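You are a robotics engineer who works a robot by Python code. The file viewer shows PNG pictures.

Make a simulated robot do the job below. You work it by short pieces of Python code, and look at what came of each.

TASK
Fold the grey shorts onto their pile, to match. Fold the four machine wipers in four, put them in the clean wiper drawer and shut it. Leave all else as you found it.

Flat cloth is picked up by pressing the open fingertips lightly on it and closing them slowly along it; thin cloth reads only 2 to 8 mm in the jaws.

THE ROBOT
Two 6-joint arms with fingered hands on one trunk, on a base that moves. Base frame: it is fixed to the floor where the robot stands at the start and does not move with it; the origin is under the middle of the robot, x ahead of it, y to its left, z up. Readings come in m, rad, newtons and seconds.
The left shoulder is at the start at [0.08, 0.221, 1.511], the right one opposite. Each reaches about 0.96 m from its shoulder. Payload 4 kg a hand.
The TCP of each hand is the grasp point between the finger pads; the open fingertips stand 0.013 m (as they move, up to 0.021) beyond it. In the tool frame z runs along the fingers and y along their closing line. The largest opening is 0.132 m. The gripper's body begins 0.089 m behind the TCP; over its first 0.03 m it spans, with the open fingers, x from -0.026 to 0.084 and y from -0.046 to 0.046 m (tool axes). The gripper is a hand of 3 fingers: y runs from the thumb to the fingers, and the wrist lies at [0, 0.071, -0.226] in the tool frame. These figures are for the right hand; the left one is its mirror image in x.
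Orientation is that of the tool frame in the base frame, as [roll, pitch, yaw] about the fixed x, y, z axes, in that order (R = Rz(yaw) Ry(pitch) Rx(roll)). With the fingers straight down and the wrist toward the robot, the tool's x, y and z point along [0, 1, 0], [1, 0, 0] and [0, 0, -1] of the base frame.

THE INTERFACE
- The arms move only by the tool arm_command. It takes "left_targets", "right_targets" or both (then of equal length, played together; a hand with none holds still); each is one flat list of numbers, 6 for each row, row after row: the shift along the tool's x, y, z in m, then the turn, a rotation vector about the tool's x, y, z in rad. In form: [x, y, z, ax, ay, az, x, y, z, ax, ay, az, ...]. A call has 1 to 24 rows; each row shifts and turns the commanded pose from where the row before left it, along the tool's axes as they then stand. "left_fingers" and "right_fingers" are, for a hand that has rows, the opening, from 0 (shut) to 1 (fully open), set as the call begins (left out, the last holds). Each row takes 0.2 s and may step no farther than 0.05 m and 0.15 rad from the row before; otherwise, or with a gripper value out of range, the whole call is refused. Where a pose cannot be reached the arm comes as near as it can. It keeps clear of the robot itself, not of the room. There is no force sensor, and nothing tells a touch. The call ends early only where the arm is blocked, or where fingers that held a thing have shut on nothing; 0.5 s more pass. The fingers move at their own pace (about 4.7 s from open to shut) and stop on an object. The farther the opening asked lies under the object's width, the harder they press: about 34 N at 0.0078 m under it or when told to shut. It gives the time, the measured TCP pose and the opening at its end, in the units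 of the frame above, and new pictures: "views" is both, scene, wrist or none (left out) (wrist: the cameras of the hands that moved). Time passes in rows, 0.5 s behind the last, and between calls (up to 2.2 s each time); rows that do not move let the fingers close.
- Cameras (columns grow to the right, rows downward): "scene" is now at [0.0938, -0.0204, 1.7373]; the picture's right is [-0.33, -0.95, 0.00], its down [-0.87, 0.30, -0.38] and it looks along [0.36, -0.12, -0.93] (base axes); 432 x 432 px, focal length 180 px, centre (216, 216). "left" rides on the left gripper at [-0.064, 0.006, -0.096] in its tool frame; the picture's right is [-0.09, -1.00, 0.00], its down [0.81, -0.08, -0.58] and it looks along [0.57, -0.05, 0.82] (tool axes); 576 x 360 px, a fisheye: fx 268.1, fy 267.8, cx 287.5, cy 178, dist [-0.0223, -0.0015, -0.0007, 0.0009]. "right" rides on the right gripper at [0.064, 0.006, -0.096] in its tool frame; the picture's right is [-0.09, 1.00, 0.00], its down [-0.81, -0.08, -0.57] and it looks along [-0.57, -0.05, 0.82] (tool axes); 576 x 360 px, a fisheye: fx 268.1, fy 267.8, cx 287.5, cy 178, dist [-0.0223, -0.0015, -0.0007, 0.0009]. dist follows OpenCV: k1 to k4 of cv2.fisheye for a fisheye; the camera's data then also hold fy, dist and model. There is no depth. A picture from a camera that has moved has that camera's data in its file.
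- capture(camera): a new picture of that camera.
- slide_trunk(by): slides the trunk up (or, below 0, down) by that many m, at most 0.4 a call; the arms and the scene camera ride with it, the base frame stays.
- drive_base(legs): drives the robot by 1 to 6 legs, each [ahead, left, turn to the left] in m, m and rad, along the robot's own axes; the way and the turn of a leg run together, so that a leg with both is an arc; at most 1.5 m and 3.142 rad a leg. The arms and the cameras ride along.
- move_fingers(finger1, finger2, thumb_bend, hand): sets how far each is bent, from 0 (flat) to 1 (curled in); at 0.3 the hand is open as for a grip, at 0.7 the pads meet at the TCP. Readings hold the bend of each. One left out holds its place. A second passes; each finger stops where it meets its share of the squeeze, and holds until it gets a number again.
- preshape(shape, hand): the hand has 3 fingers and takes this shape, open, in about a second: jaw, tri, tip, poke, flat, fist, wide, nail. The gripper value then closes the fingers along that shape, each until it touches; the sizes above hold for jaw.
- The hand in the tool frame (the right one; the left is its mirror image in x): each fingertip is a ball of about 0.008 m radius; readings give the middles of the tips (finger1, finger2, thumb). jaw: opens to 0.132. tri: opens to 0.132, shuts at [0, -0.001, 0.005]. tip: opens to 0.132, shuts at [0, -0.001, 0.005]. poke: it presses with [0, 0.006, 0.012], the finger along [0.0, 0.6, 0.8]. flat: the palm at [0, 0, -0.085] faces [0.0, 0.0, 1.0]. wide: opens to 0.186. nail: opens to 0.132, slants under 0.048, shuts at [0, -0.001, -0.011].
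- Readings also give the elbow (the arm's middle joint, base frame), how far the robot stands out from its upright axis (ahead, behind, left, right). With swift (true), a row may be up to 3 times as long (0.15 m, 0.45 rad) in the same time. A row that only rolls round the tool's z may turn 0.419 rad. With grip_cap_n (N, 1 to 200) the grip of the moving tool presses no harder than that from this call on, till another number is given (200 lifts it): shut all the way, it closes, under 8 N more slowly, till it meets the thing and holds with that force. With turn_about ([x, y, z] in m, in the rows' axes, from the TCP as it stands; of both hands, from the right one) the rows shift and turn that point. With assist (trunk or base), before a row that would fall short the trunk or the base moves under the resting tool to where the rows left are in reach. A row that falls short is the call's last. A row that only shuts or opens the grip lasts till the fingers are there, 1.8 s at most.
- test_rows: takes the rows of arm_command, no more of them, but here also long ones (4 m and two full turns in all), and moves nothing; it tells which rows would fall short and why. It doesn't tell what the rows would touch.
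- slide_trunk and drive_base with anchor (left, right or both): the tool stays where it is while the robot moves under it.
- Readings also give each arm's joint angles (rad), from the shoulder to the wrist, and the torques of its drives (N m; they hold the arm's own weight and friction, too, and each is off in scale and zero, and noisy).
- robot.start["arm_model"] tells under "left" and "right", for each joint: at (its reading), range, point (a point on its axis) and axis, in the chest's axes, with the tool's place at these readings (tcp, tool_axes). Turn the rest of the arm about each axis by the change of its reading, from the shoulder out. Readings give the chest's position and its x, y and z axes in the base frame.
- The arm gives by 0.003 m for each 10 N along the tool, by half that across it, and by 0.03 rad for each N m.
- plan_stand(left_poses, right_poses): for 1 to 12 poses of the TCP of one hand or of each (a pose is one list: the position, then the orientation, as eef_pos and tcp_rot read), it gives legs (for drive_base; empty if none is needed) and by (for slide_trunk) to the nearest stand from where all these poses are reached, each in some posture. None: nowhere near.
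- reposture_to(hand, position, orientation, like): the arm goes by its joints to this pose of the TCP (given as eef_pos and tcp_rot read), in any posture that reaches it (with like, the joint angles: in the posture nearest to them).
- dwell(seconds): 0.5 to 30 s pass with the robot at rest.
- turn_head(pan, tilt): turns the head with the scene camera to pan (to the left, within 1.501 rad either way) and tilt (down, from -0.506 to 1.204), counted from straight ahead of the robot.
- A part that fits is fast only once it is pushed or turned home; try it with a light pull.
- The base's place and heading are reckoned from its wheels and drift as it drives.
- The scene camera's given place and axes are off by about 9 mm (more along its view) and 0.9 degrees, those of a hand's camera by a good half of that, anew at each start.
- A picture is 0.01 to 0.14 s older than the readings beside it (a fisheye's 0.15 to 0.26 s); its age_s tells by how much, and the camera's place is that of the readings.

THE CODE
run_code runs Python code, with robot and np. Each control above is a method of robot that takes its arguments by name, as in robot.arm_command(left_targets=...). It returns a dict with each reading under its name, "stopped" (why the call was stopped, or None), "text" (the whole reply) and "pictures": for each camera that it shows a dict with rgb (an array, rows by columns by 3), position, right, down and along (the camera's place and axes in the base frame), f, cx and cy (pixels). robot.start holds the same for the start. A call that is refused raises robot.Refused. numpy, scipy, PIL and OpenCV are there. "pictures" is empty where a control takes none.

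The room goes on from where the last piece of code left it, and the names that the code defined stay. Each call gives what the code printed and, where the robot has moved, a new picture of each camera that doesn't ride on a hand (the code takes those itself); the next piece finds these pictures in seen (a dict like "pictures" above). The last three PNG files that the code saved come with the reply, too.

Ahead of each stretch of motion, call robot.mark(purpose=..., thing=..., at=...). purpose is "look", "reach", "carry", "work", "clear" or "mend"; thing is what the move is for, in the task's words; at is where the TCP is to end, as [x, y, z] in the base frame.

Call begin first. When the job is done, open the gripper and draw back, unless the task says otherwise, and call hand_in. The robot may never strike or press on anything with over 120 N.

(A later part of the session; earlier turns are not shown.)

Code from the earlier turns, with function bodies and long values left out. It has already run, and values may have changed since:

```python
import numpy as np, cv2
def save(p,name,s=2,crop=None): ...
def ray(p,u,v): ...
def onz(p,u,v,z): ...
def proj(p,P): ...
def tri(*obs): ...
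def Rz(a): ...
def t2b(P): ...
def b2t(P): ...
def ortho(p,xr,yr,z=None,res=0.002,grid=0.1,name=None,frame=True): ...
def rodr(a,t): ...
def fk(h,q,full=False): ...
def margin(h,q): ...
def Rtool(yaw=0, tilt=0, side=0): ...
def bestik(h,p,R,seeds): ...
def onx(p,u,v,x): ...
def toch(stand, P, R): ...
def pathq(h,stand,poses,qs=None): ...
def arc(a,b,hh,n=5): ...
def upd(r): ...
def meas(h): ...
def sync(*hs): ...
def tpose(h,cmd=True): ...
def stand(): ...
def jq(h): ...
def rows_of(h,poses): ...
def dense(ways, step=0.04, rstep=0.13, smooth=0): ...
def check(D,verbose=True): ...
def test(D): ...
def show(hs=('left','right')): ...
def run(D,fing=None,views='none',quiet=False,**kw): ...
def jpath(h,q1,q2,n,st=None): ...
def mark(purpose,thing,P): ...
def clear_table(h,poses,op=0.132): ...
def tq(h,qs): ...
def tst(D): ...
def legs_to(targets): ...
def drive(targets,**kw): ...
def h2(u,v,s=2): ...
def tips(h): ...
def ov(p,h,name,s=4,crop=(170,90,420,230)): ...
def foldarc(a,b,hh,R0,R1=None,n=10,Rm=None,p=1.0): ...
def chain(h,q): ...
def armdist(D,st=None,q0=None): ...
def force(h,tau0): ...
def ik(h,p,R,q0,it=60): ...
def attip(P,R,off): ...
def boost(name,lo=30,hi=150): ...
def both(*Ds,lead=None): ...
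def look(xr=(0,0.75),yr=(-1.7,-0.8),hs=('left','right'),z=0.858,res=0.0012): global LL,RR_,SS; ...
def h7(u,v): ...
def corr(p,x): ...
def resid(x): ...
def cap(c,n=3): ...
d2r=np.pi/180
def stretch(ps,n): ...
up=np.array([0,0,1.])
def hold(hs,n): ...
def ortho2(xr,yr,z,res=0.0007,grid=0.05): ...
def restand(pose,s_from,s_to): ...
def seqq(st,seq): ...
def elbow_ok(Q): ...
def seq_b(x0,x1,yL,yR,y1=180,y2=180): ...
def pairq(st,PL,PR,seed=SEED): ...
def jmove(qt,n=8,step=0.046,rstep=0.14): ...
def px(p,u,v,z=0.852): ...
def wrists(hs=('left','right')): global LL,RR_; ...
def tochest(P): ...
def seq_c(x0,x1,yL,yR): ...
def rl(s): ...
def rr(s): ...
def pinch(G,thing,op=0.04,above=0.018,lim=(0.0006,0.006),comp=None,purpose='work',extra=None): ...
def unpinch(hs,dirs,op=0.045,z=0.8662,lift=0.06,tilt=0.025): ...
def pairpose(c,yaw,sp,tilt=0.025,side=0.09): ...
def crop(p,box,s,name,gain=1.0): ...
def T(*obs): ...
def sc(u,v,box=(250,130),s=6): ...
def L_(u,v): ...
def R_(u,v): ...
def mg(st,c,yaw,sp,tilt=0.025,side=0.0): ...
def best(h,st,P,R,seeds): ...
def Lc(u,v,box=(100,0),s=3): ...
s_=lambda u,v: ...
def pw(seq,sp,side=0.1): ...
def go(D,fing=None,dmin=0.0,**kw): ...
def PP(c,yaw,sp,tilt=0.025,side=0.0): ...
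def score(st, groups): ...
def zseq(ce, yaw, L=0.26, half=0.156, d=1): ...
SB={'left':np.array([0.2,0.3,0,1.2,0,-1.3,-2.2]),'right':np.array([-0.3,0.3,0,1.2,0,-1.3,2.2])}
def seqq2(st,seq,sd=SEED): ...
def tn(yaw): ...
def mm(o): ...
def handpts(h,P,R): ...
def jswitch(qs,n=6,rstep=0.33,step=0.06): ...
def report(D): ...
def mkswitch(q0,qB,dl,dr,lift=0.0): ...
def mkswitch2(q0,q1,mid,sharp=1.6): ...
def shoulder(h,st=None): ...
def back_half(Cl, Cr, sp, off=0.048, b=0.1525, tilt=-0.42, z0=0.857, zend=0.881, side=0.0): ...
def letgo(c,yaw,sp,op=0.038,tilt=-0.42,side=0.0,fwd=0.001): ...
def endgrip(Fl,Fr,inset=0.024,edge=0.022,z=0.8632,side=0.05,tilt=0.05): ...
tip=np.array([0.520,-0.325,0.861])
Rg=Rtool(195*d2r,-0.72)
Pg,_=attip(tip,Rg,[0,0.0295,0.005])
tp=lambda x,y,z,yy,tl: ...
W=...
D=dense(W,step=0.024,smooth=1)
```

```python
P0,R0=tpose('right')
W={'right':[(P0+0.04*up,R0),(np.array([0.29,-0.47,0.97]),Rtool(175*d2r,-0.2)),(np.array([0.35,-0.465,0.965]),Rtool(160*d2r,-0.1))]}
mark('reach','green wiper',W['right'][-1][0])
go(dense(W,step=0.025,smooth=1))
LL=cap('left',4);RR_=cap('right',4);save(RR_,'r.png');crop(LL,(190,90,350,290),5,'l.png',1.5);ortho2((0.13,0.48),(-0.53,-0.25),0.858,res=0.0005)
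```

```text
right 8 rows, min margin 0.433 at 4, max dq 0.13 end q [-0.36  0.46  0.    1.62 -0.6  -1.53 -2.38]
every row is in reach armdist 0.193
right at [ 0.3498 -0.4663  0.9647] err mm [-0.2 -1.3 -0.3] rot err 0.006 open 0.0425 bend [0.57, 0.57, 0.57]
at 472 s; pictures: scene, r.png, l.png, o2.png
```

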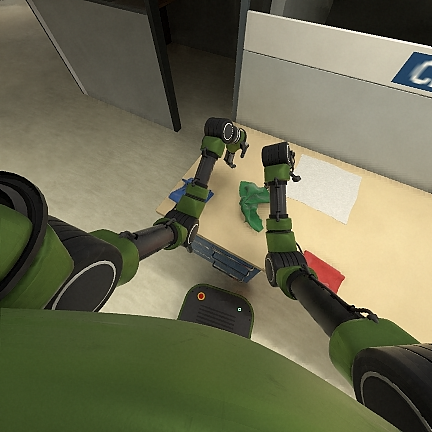

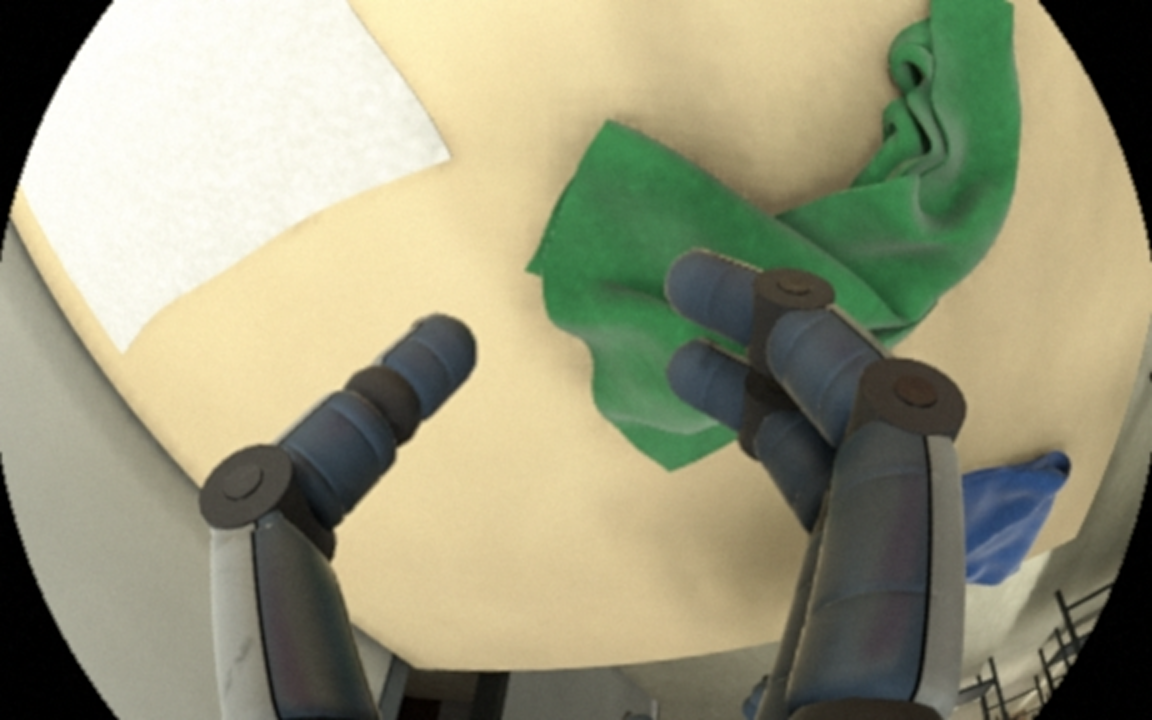

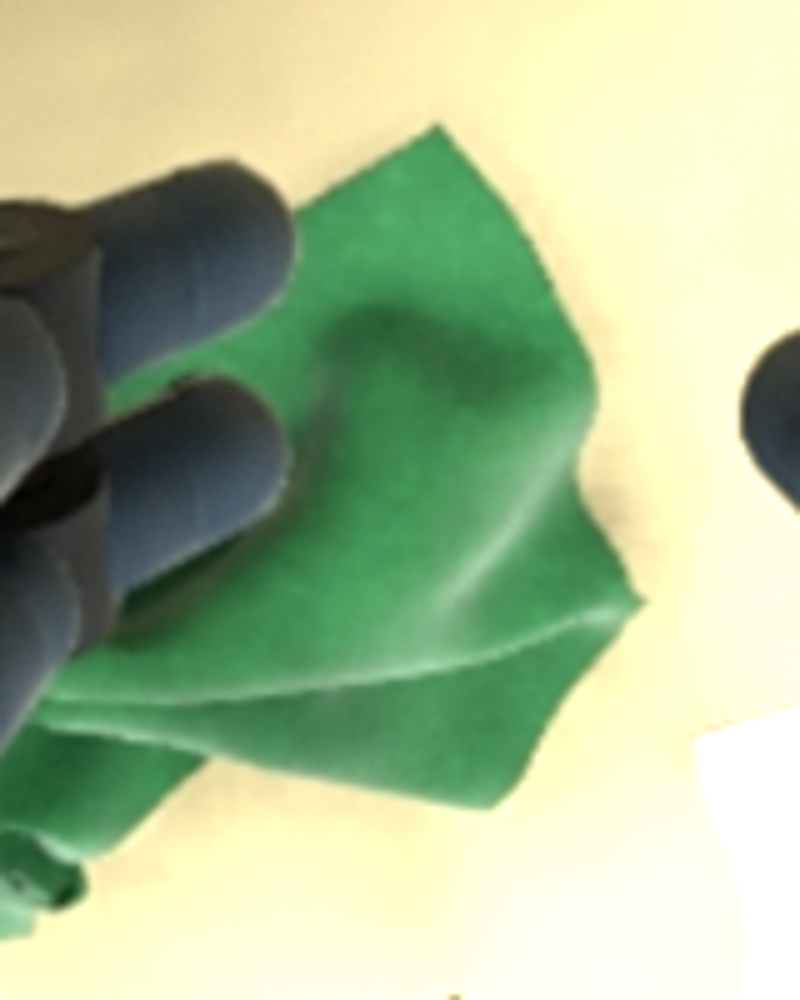

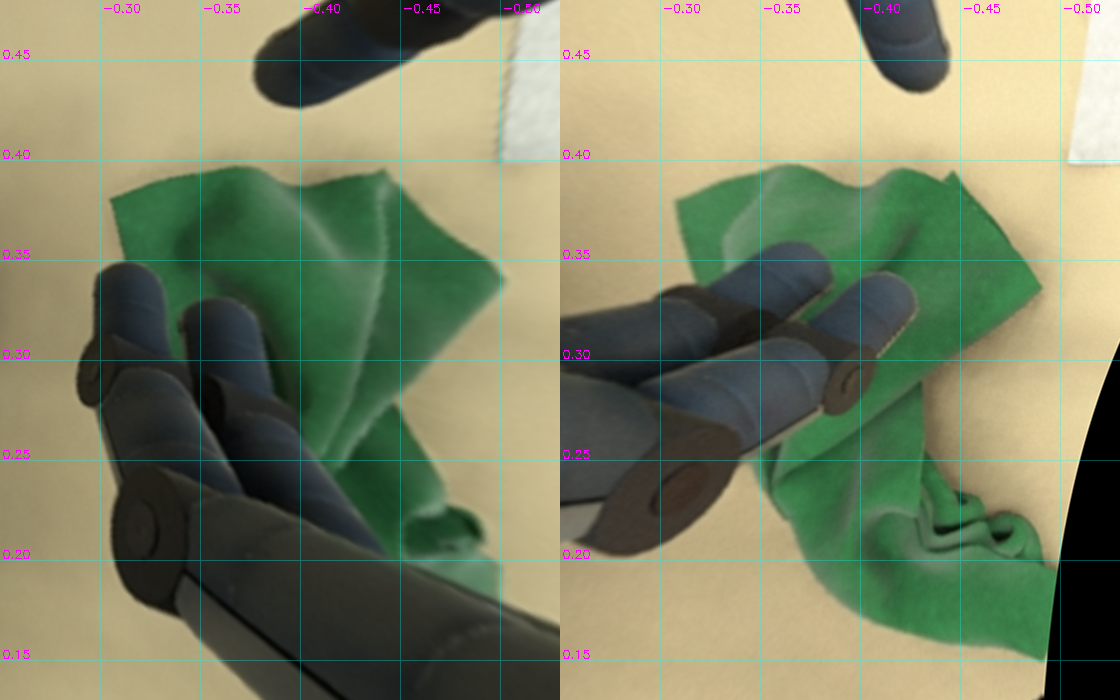

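```python
G={'left':(np.array([0.366,-0.330,0.8622]),Rtool(164*d2r,0.025,0.04)),'right':(np.array([0.337,-0.457,0.863]),Rtool(152*d2r,0.025,-0.05))}
D=dense({h:[(G[h][0]+0.03*up,G[h][1]),G[h]] for h in G},step=[0.03,0.006]);check(D);print(armdist(D).min())
ok=pinch(G,'green wiper',op=0.04,above=0.03,purpose='work',lim=(0.0006,0.007))
wrists()
```

```text
left 10 rows, min margin 0.093 at 3, max dq 0.10 end q [-0.24  0.54  0.    1.21  0.2  -1.11  2.89]
right 10 rows, min margin 0.478 at 0, max dq 0.06 end q [-0.35  0.41  0.    1.42 -0.55 -1.44 -2.12]
0.13027117057075724
left at [ 0.3674 -0.3317  0.8652] err mm [ 1.4 -1.7  3. ] rot err 0.009 open 0.0401 bend [0.58, 0.58, 0.58]
right at [ 0.3369 -0.4578  0.8654] err mm [-0.1 -0.8  2.4] rot err 0.007 open 0.0408 bend [0.58, 0.58, 0.58]
left at [ 0.3673 -0.3319  0.8653] err mm [ 1.3 -1.9  3.1] rot err 0.008 open 0.0 bend [0.71, 0.71, 0.7]
right at [ 0.3374 -0.4577  0.8655] err mm [ 0.4 -0.7  2.5] rot err 0.007 open 0.0 bend [0.72, 0.71, 0.7]
held? {'left': True, 'right': True}
at 479 s; pictures: scene, l.png, r.png
```

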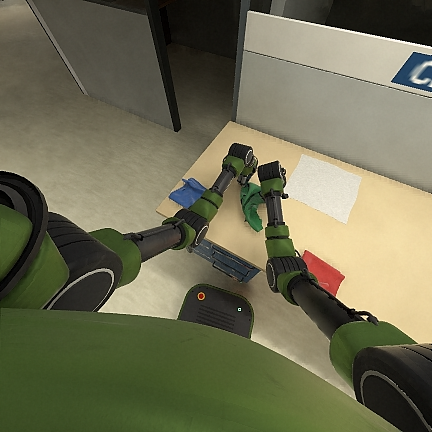

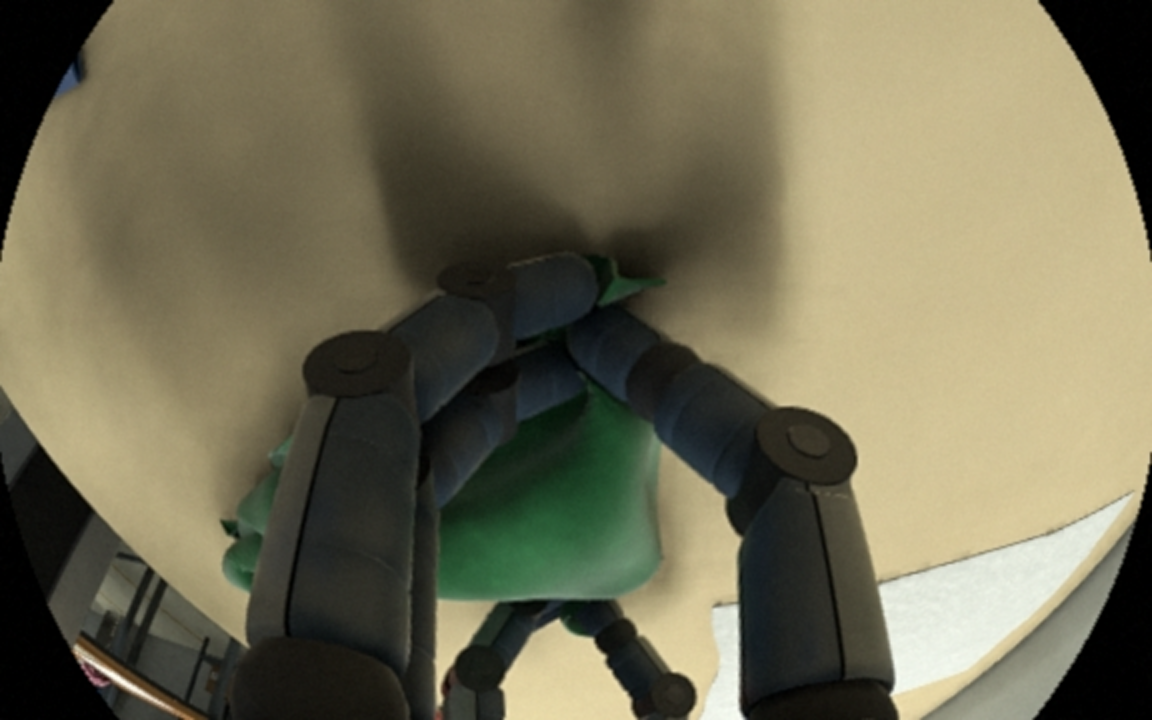

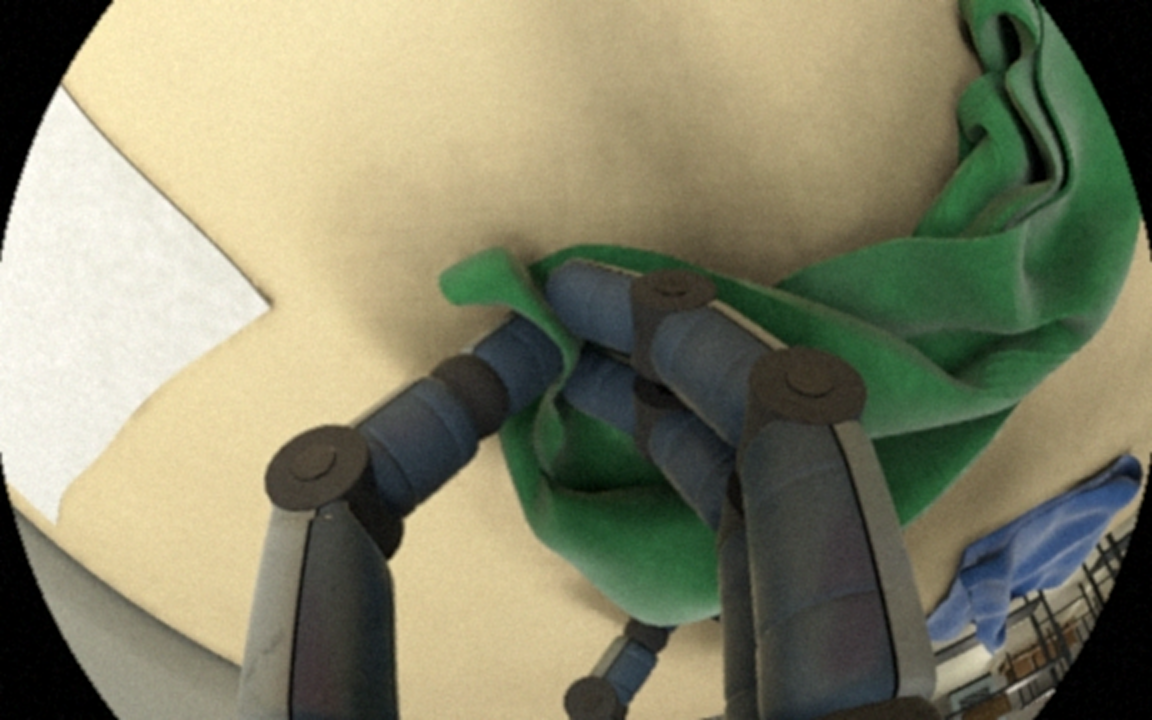

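```python
W={h:[(G[h][0]+0.035*up,G[h][1])] for h in G}
W2=pw([((0.32,-0.39,1.0),162,-0.3)],0.165,side=0.02);W3=pw([((0.27,-0.375,1.12),163,-0.55),((0.24,-0.365,1.205),163,-0.7)],0.178,side=0.0)
W={h:W[h]+W2[h]+W3[h] for h in W}
mark('work','green wiper',(0.24,-0.365,1.205))
go(dense(W,step=[0.015,0.028,0.03,0.03],smooth=1))
wrists();SS=cap('scene');crop(SS,(170,90,330,250),5,'s.png',1.3)
```

```text
left 14 rows, min margin 0.039 at 13, max dq 0.13 end q [-0.04  0.38  0.    2.36  0.47 -1.38  2.96]
right 14 rows, min margin 0.299 at 13, max dq 0.12 end q [-0.81  0.43  0.    2.25 -1.26 -1.62 -2.7 ]
every row is in reach armdist 0.130
left at [ 0.2649 -0.2855  1.206 ] err mm [-1.1 -5.6  1. ] rot err 0.011 open 0.0 bend [0.71, 0.7, 0.7]
right at [ 0.214  -0.4456  1.206 ] err mm [0.  4.5 1. ] rot err 0.016 open 0.0 bend [0.72, 0.71, 0.71]
at 485 s; pictures: scene, l.png, r.png, s.png
```

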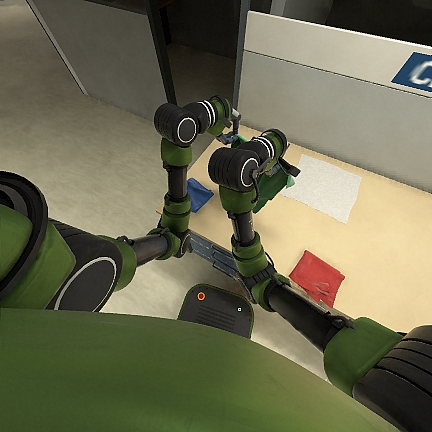

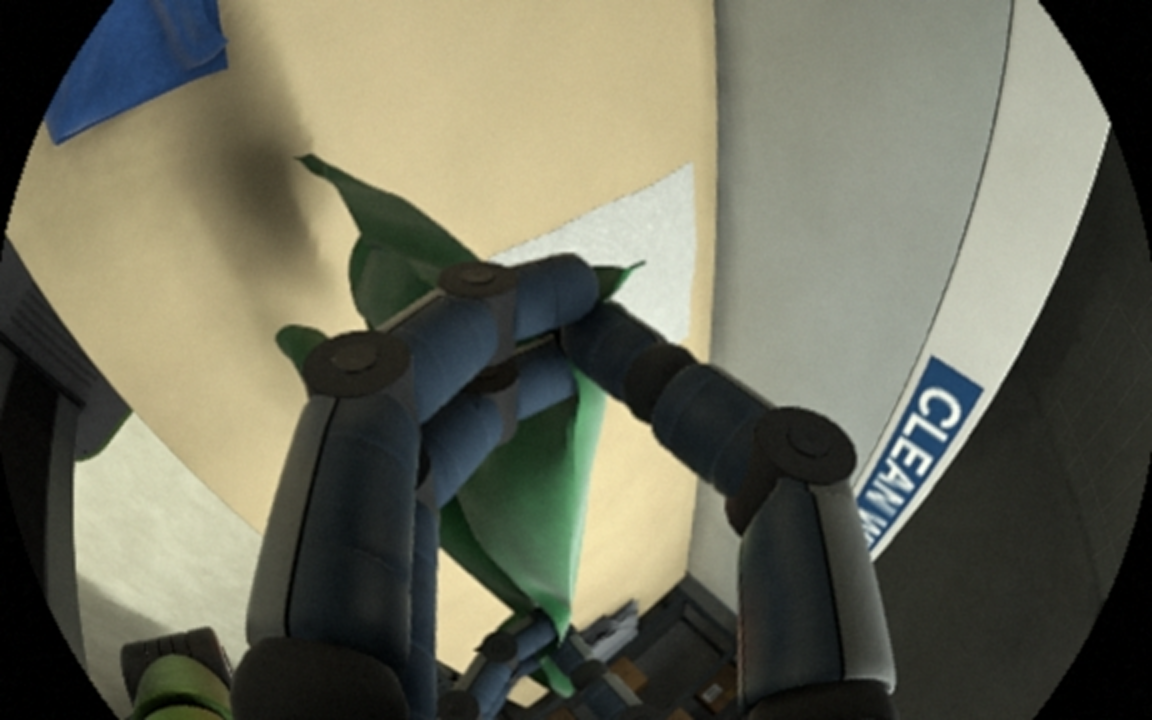

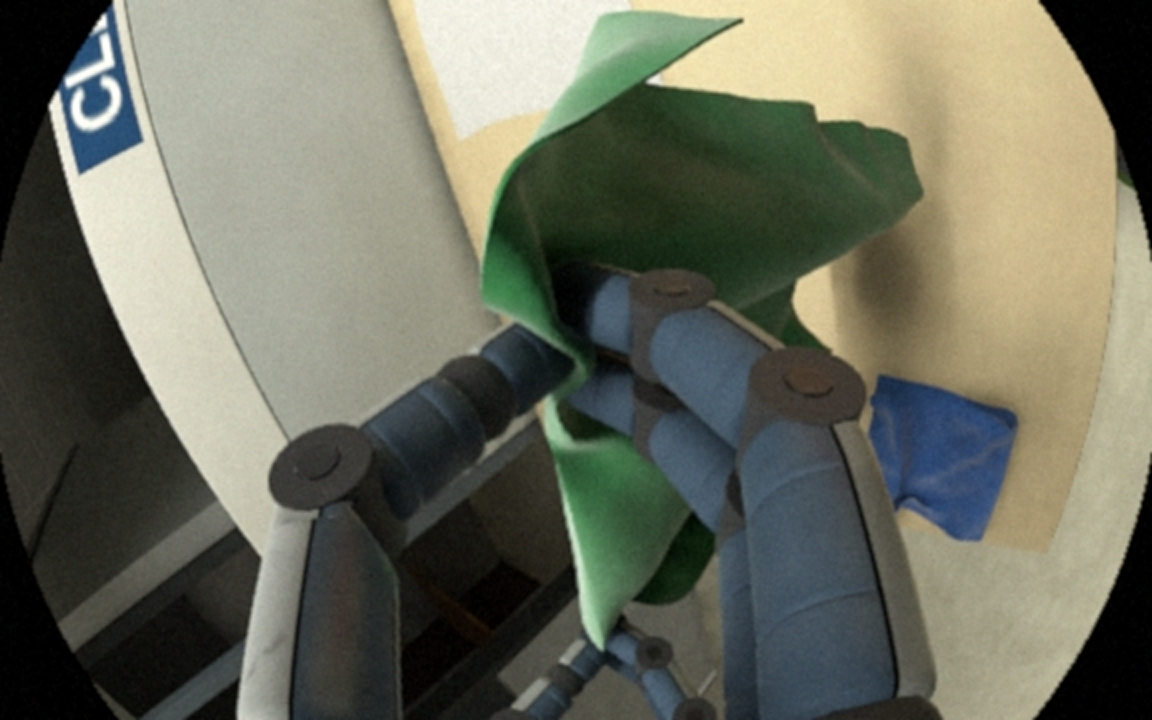

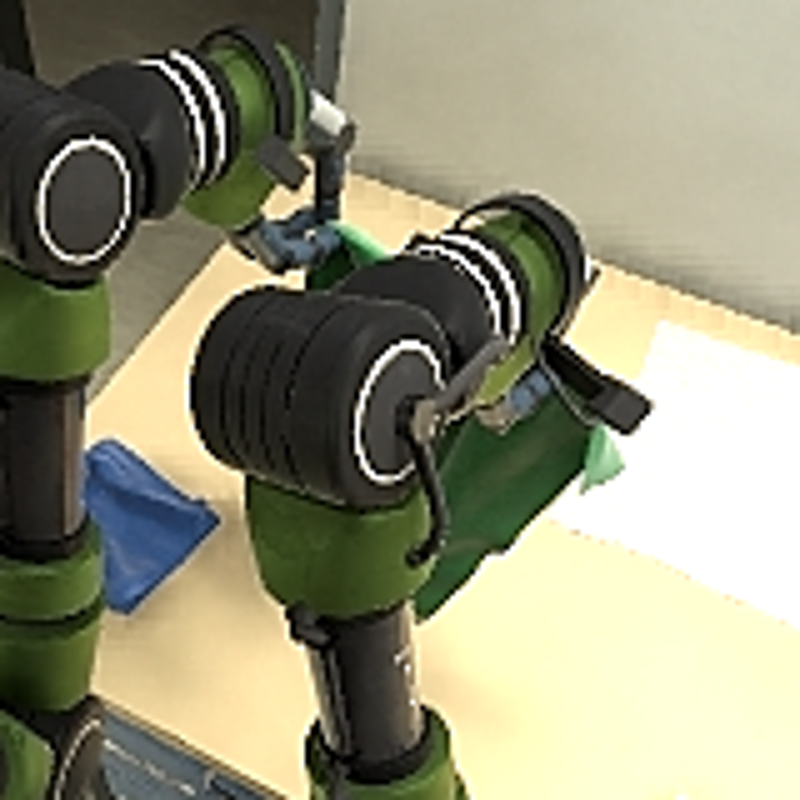

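```python
sp=0.165
go(dense(pw([((0.24,-0.365,1.205),163,-0.7)],sp,side=0),step=0.02),quiet=True)
mark('carry','green wiper',(0.178,-0.394,1.205))
drive([(-0.305,-0.665,0.446)])
S2=[(np.array([0.12,-0.39,1.19]),168,-0.66),(np.array([0.095,-0.395,1.16]),165,-0.62),(np.array([0.23,-0.435,1.03]),165,-0.5),(np.array([0.345,-0.467,0.905]),165,-0.45),(np.array([0.378,-0.476,0.878]),165,-0.42)]
D=dense(pw(S2,sp,side=0),step=0.028,smooth=1)
mark('work','green wiper',S2[-1][0])
go(D)
wrists();look((0.0,0.55),(-0.75,-0.15),res=0.0008)
```

```text
left 1 rows, min margin 0.031 at 0, max dq 0.02 end q [-0.05  0.38  0.    2.37  0.45 -1.39  2.97]
right 1 rows, min margin 0.310 at 0, max dq 0.03 end q [-0.82  0.44  0.    2.23 -1.27 -1.61 -2.69]
every row is in reach armdist 0.162
stopped None stand [-0.305 -0.665  0.443  1.365]
left 19 rows, min margin 0.064 at 0, max dq 0.17 end q [-0.31  0.58  0.    1.05  0.62 -0.64  2.45]
right 19 rows, min margin 0.133 at 3, max dq 0.10 end q [-0.3   0.24  0.    1.57 -0.95 -1.2  -2.07]
every row is in reach armdist 0.150
left at [ 0.3994 -0.3985  0.878 ] err mm [ 0.  -2.2  0. ] rot err 0.005 open 0.0 bend [0.71, 0.71, 0.7]
right at [ 0.3569 -0.555   0.8786] err mm [0.2 0.7 0.6] rot err 0.006 open 0.0 bend [0.72, 0.72, 0.71]
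at 495 s; pictures: scene, l.png, r.png, o.png
```

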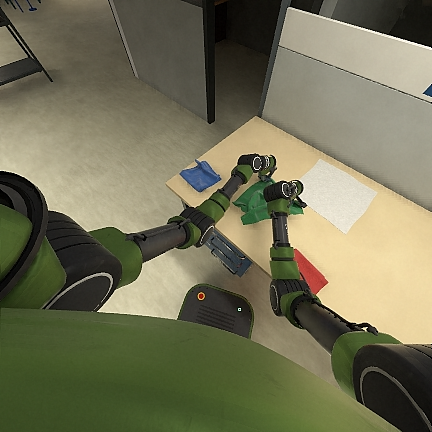

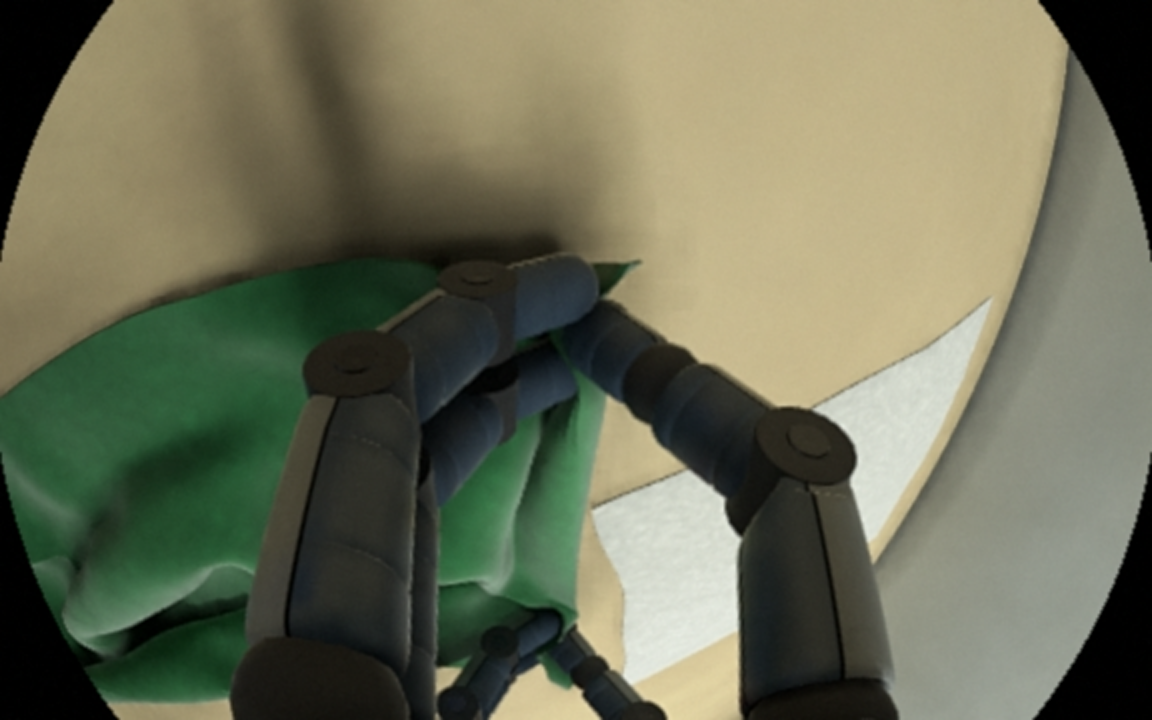

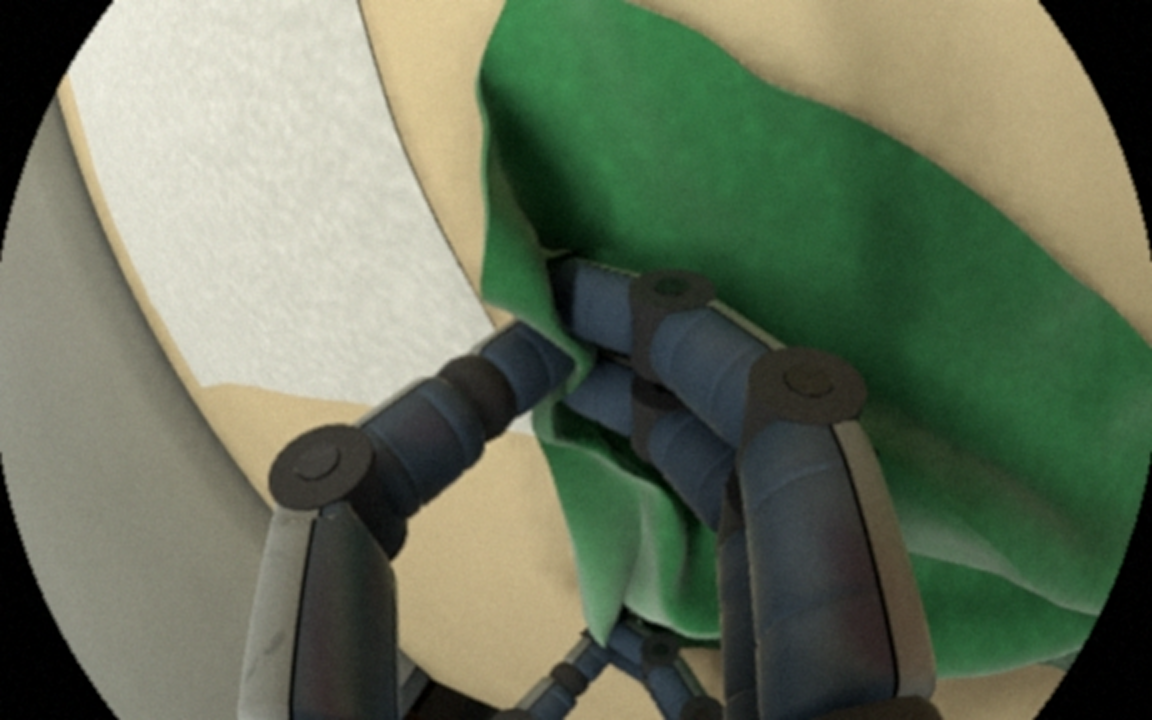

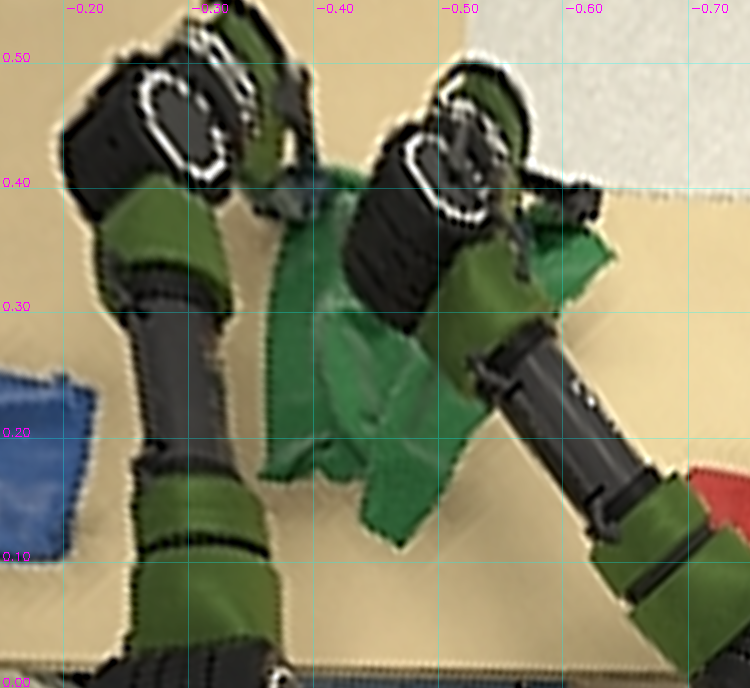

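```python
mark('clear','green wiper',S2[-1][0]+0.085*up)
letgo(S2[-1][0],165,sp,op=0.038)
wrists();look((0.05,0.5),(-0.7,-0.25),res=0.0006)
```

```text
left 9 rows, min margin 0.365 at 8, max dq 0.12 end q [-0.3   0.53  0.    1.38  0.48 -0.89  2.64]
right 9 rows, min margin 0.627 at 8, max dq 0.07 end q [-0.35  0.26  0.    1.8  -0.92 -1.38 -2.25]
every row is in reach armdist 0.153
left at [ 0.3749 -0.3898  0.9624] err mm [-0.3  0.  -0.6] rot err 0.005 open 0.0394 bend [0.58, 0.59, 0.58]
right at [ 0.3324 -0.5491  0.962 ] err mm [-0.1  0.1 -1. ] rot err 0.003 open 0.0391 bend [0.58, 0.58, 0.58]
at 498 s; pictures: scene, l.png, r.png, o.png
```

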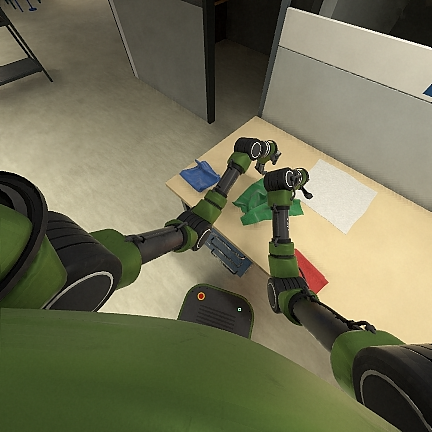

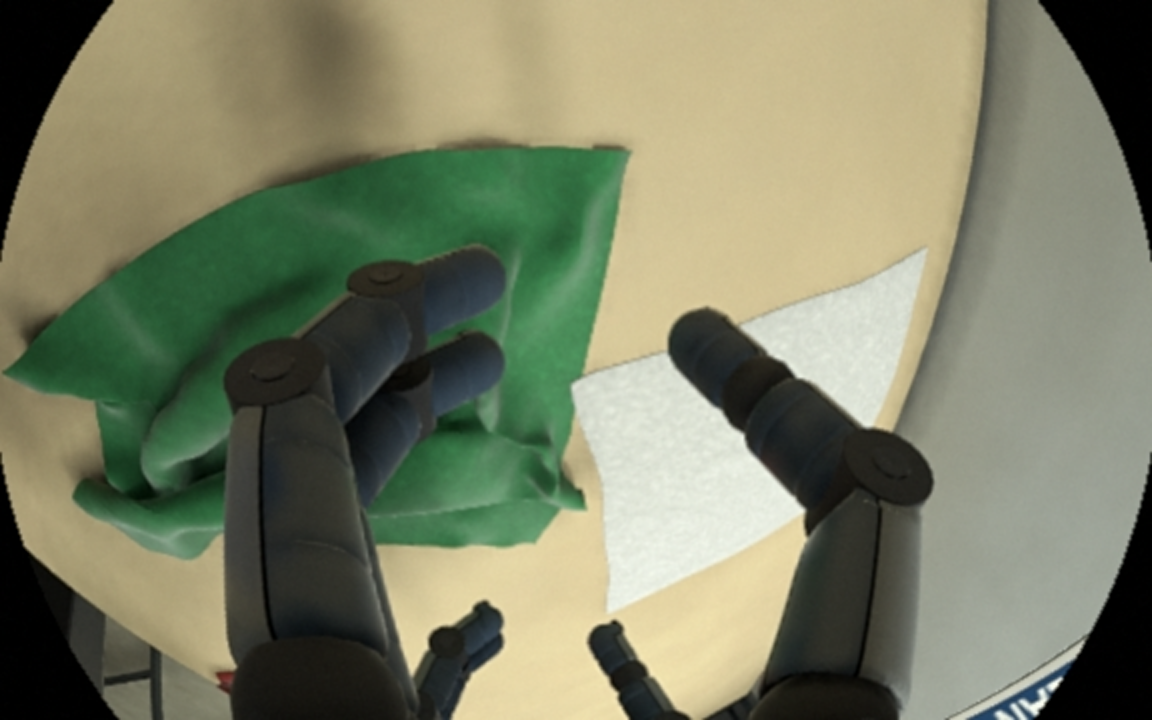

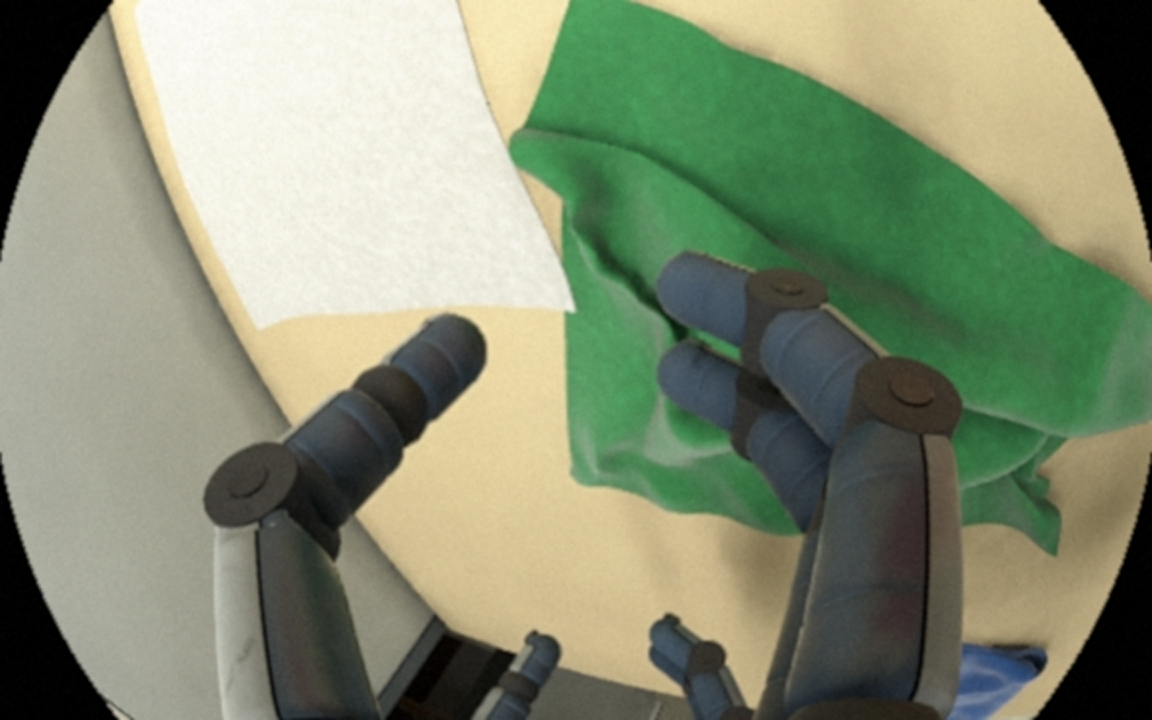

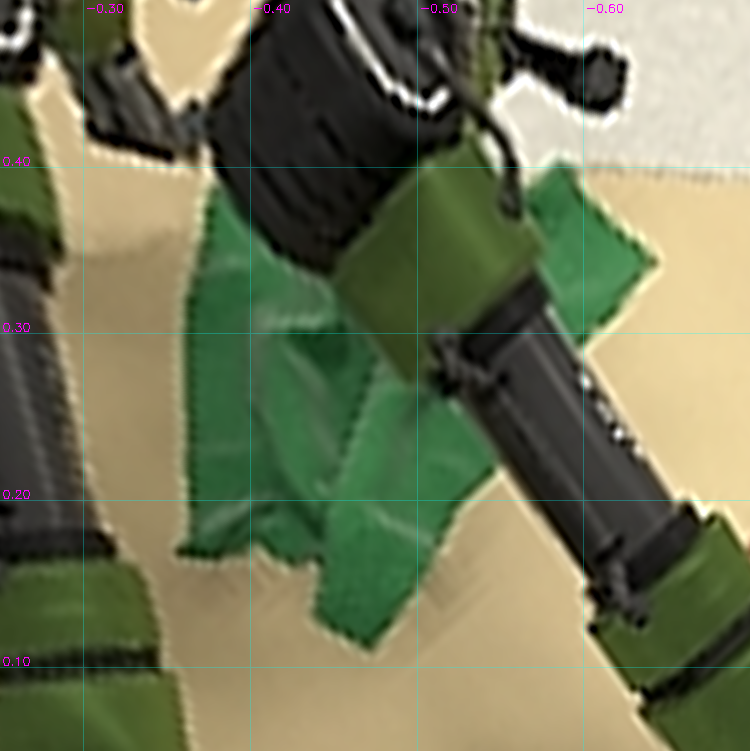

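```python
Xc=px(LL,3,372,0.856);Bc=px(LL,630,151,0.854);print(Xc.round(3),Bc.round(3),np.linalg.norm(Xc-Bc))
e=(Bc-Xc);e[2]=0;e/=np.linalg.norm(e);o=np.array([-e[1],e[0],0]);yB=np.degrees(np.arctan2(-o[1],-o[0]))%360;print(yB)
G={'left':(np.r_[(Xc+0.024*e-0.024*o)[:2],0.8622],Rtool(260*d2r,0.025)),'right':(np.r_[(Bc-0.026*e-0.02*o)[:2],0.8622],Rtool(255*d2r,0.025))}
print({h:G[h][0].round(3) for h in G},seqq2(stand(),[(G['left'],G['right'])],SB))
H={h:(G[h][0]+0.09*up,Rtool(256*d2r,-0.1)) for h in G}
qB=pairq(stand(),H['left'],H['right'],SB)[2];q0={h:jq(h) for h in G}
D=jswitch(mkswitch2(q0,qB,{'left':(0.24,-0.30,1.0),'right':(0.41,-0.57,1.0)}),n=1,step=0.06,rstep=0.32);report(D)
mark('reach','green wiper',G['left'][0])
r=go(D,swift=True,dmin=0.14)
wrists();ortho2((0.10,0.50),(-0.55,-0.30),0.854,res=0.0006)
```

```text
[ 0.144 -0.369  0.856] [ 0.449 -0.395  0.854] 0.30558542107140574
265.0929414411146
{'left': array([ 0.166, -0.395,  0.862]), 'right': array([ 0.421, -0.413,  0.862])} [(0.26, 0.63, 0.15)]
rows 20 lowest 0.936 hand gap 0.116 armdist 0.151
left 20 rows, min margin 0.151 at 19, max dq 0.31 end q [-0.56  0.34  0.    1.77 -0.83 -1.86 -2.06]
right 20 rows, min margin 0.614 at 1, max dq 0.30 end q [-0.1   0.77  0.    1.05  0.56 -1.24  2.34]
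every row is in reach armdist 0.151
left at [ 0.1661 -0.3949  0.9515] err mm [-0.1 -0.1 -0.7] rot err 0.003 open 0.0394 bend [0.58, 0.59, 0.58]
right at [ 0.4212 -0.4124  0.9516] err mm [ 0.   0.3 -0.6] rot err 0.005 open 0.0391 bend [0.58, 0.58, 0.58]
at 503 s; pictures: scene, l.png, r.png, o2.png
```

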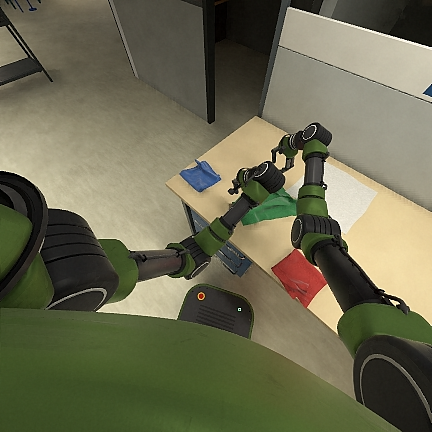

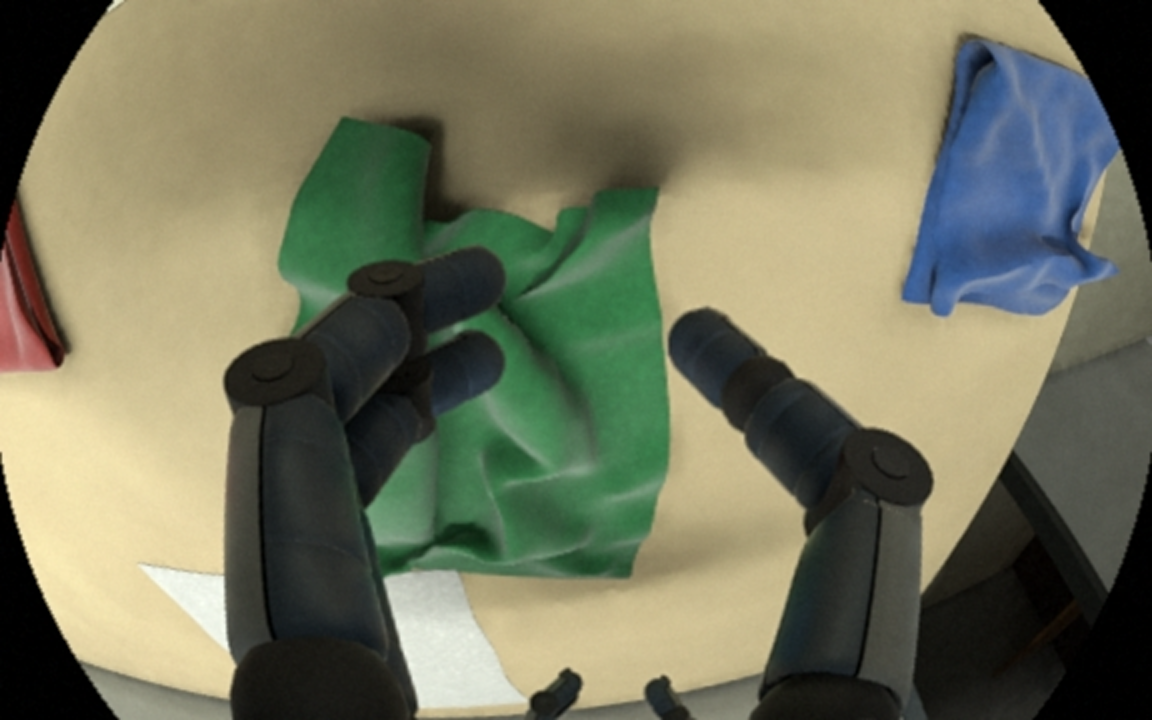

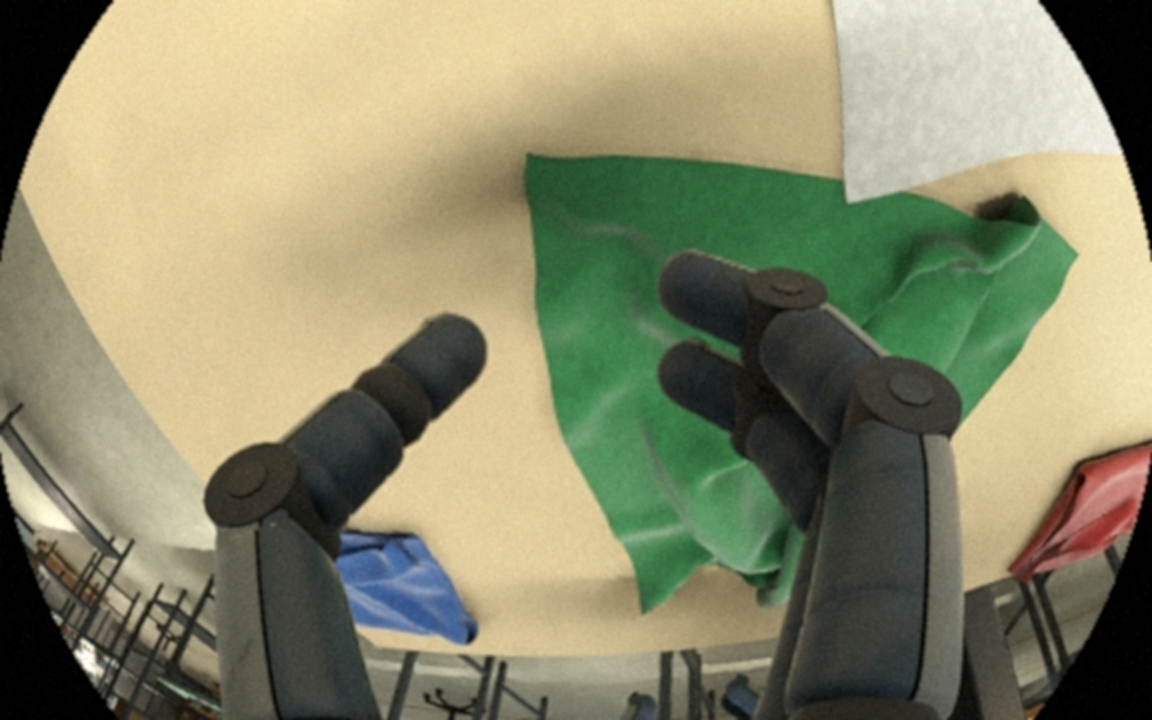

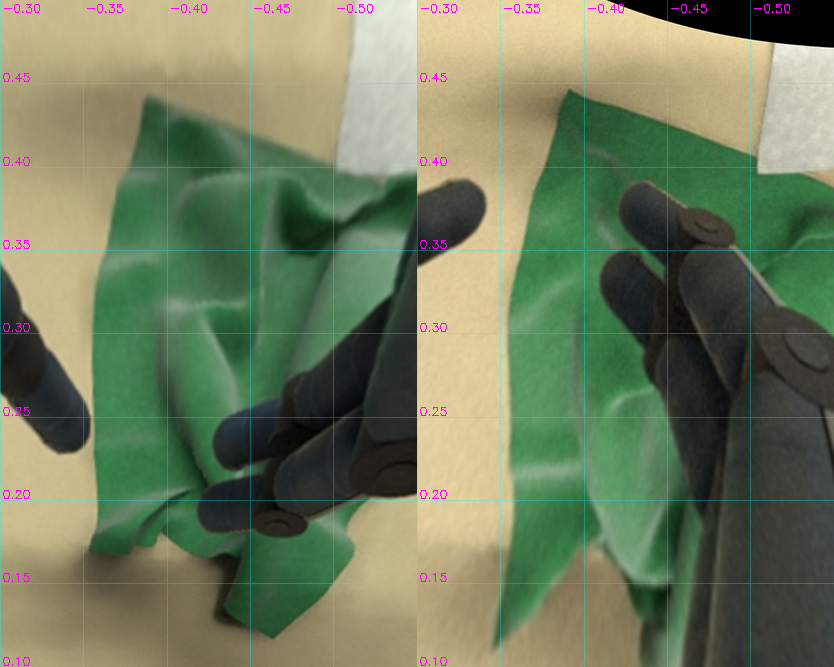

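```python
print(T(L_(658,188),R_(643,612)),T(L_(630,577),R_(527,154)))
G={'left':(np.array([0.189,-0.379,0.8622]),Rtool(263*d2r,0.025)),'right':(np.array([0.416,-0.403,0.8622]),Rtool(255*d2r,0.025))}
D=dense({h:[(G[h][0]+0.03*up,G[h][1]),G[h]] for h in G},step=[0.03,0.006]);check(D)
ok=pinch(G,'green wiper',op=0.038,above=0.03,purpose='work')
sp=np.linalg.norm(G['left'][0]-G['right'][0]);print(sp)
if ok:
    W=pw([(np.array([0.275,-0.385,0.935]),260,-0.15),(np.array([0.28,-0.36,1.05]),255,-0.4),(np.array([0.285,-0.31,1.15]),250,-0.58),(np.array([0.285,-0.285,1.195]),248,-0.6)],sp+0.004,side=0)
    W={h:[(G[h][0]+np.array([-0.025,0.008,0.012]),G[h][1])]+W[h] for h in W}
    mark('work','green wiper',(0.285,-0.285,1.195))
    go(dense(W,step=[0.015,0.025,0.028,0.03,0.03],smooth=1))
wrists();SS=cap('scene');crop(SS,(190,80,350,240),5,'s.png',1.3)
```

```text
(array([ 0.161, -0.359,  0.878]), array([0., 0.])) (array([ 0.446, -0.388,  0.851]), array([0.002, 0.002]))
left 9 rows, min margin 0.167 at 0, max dq 0.08 end q [-0.47  0.37  0.    1.49 -0.68 -1.73 -1.83]
right 9 rows, min margin 0.587 at 8, max dq 0.12 end q [-0.15  0.87  0.    0.62  0.5  -1.01  2.26]
left at [ 0.1883 -0.3786  0.8646] err mm [-0.7  0.4  2.4] rot err 0.008 open 0.0398 bend [0.58, 0.59, 0.58]
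right at [ 0.416  -0.4023  0.8645] err mm [-0.   0.7  2.3] rot err 0.008 open 0.0391 bend [0.58, 0.58, 0.58]
left at [ 0.189  -0.3782  0.8648] err mm [0.  0.8 2.6] rot err 0.005 open 0.0 bend [0.72, 0.71, 0.71]
right at [ 0.4167 -0.4021  0.8656] err mm [0.7 0.9 3.4] rot err 0.006 open 0.0 bend [0.71, 0.71, 0.7]
held? {'left': True, 'right': True}
0.22826519664635692
left 15 rows, min margin 0.188 at 4, max dq 0.08 end q [-0.4   0.55  0.    2.05 -1.07 -1.6  -2.66]
right 15 rows, min margin 0.294 at 14, max dq 0.15 end q [-0.18  0.8   0.    1.54  0.6  -1.16  2.71]
every row is in reach armdist 0.146
left at [ 0.1774 -0.2417  1.1945] err mm [ 0.1 -0.2 -0.5] rot err 0.005 open 0.0 bend [0.72, 0.72, 0.73]
right at [ 0.3927 -0.3285  1.1941] err mm [ 0.1  0.  -0.9] rot err 0.006 open 0.0 bend [0.71, 0.71, 0.7]
at 515 s; pictures: scene, l.png, r.png, s.png
```

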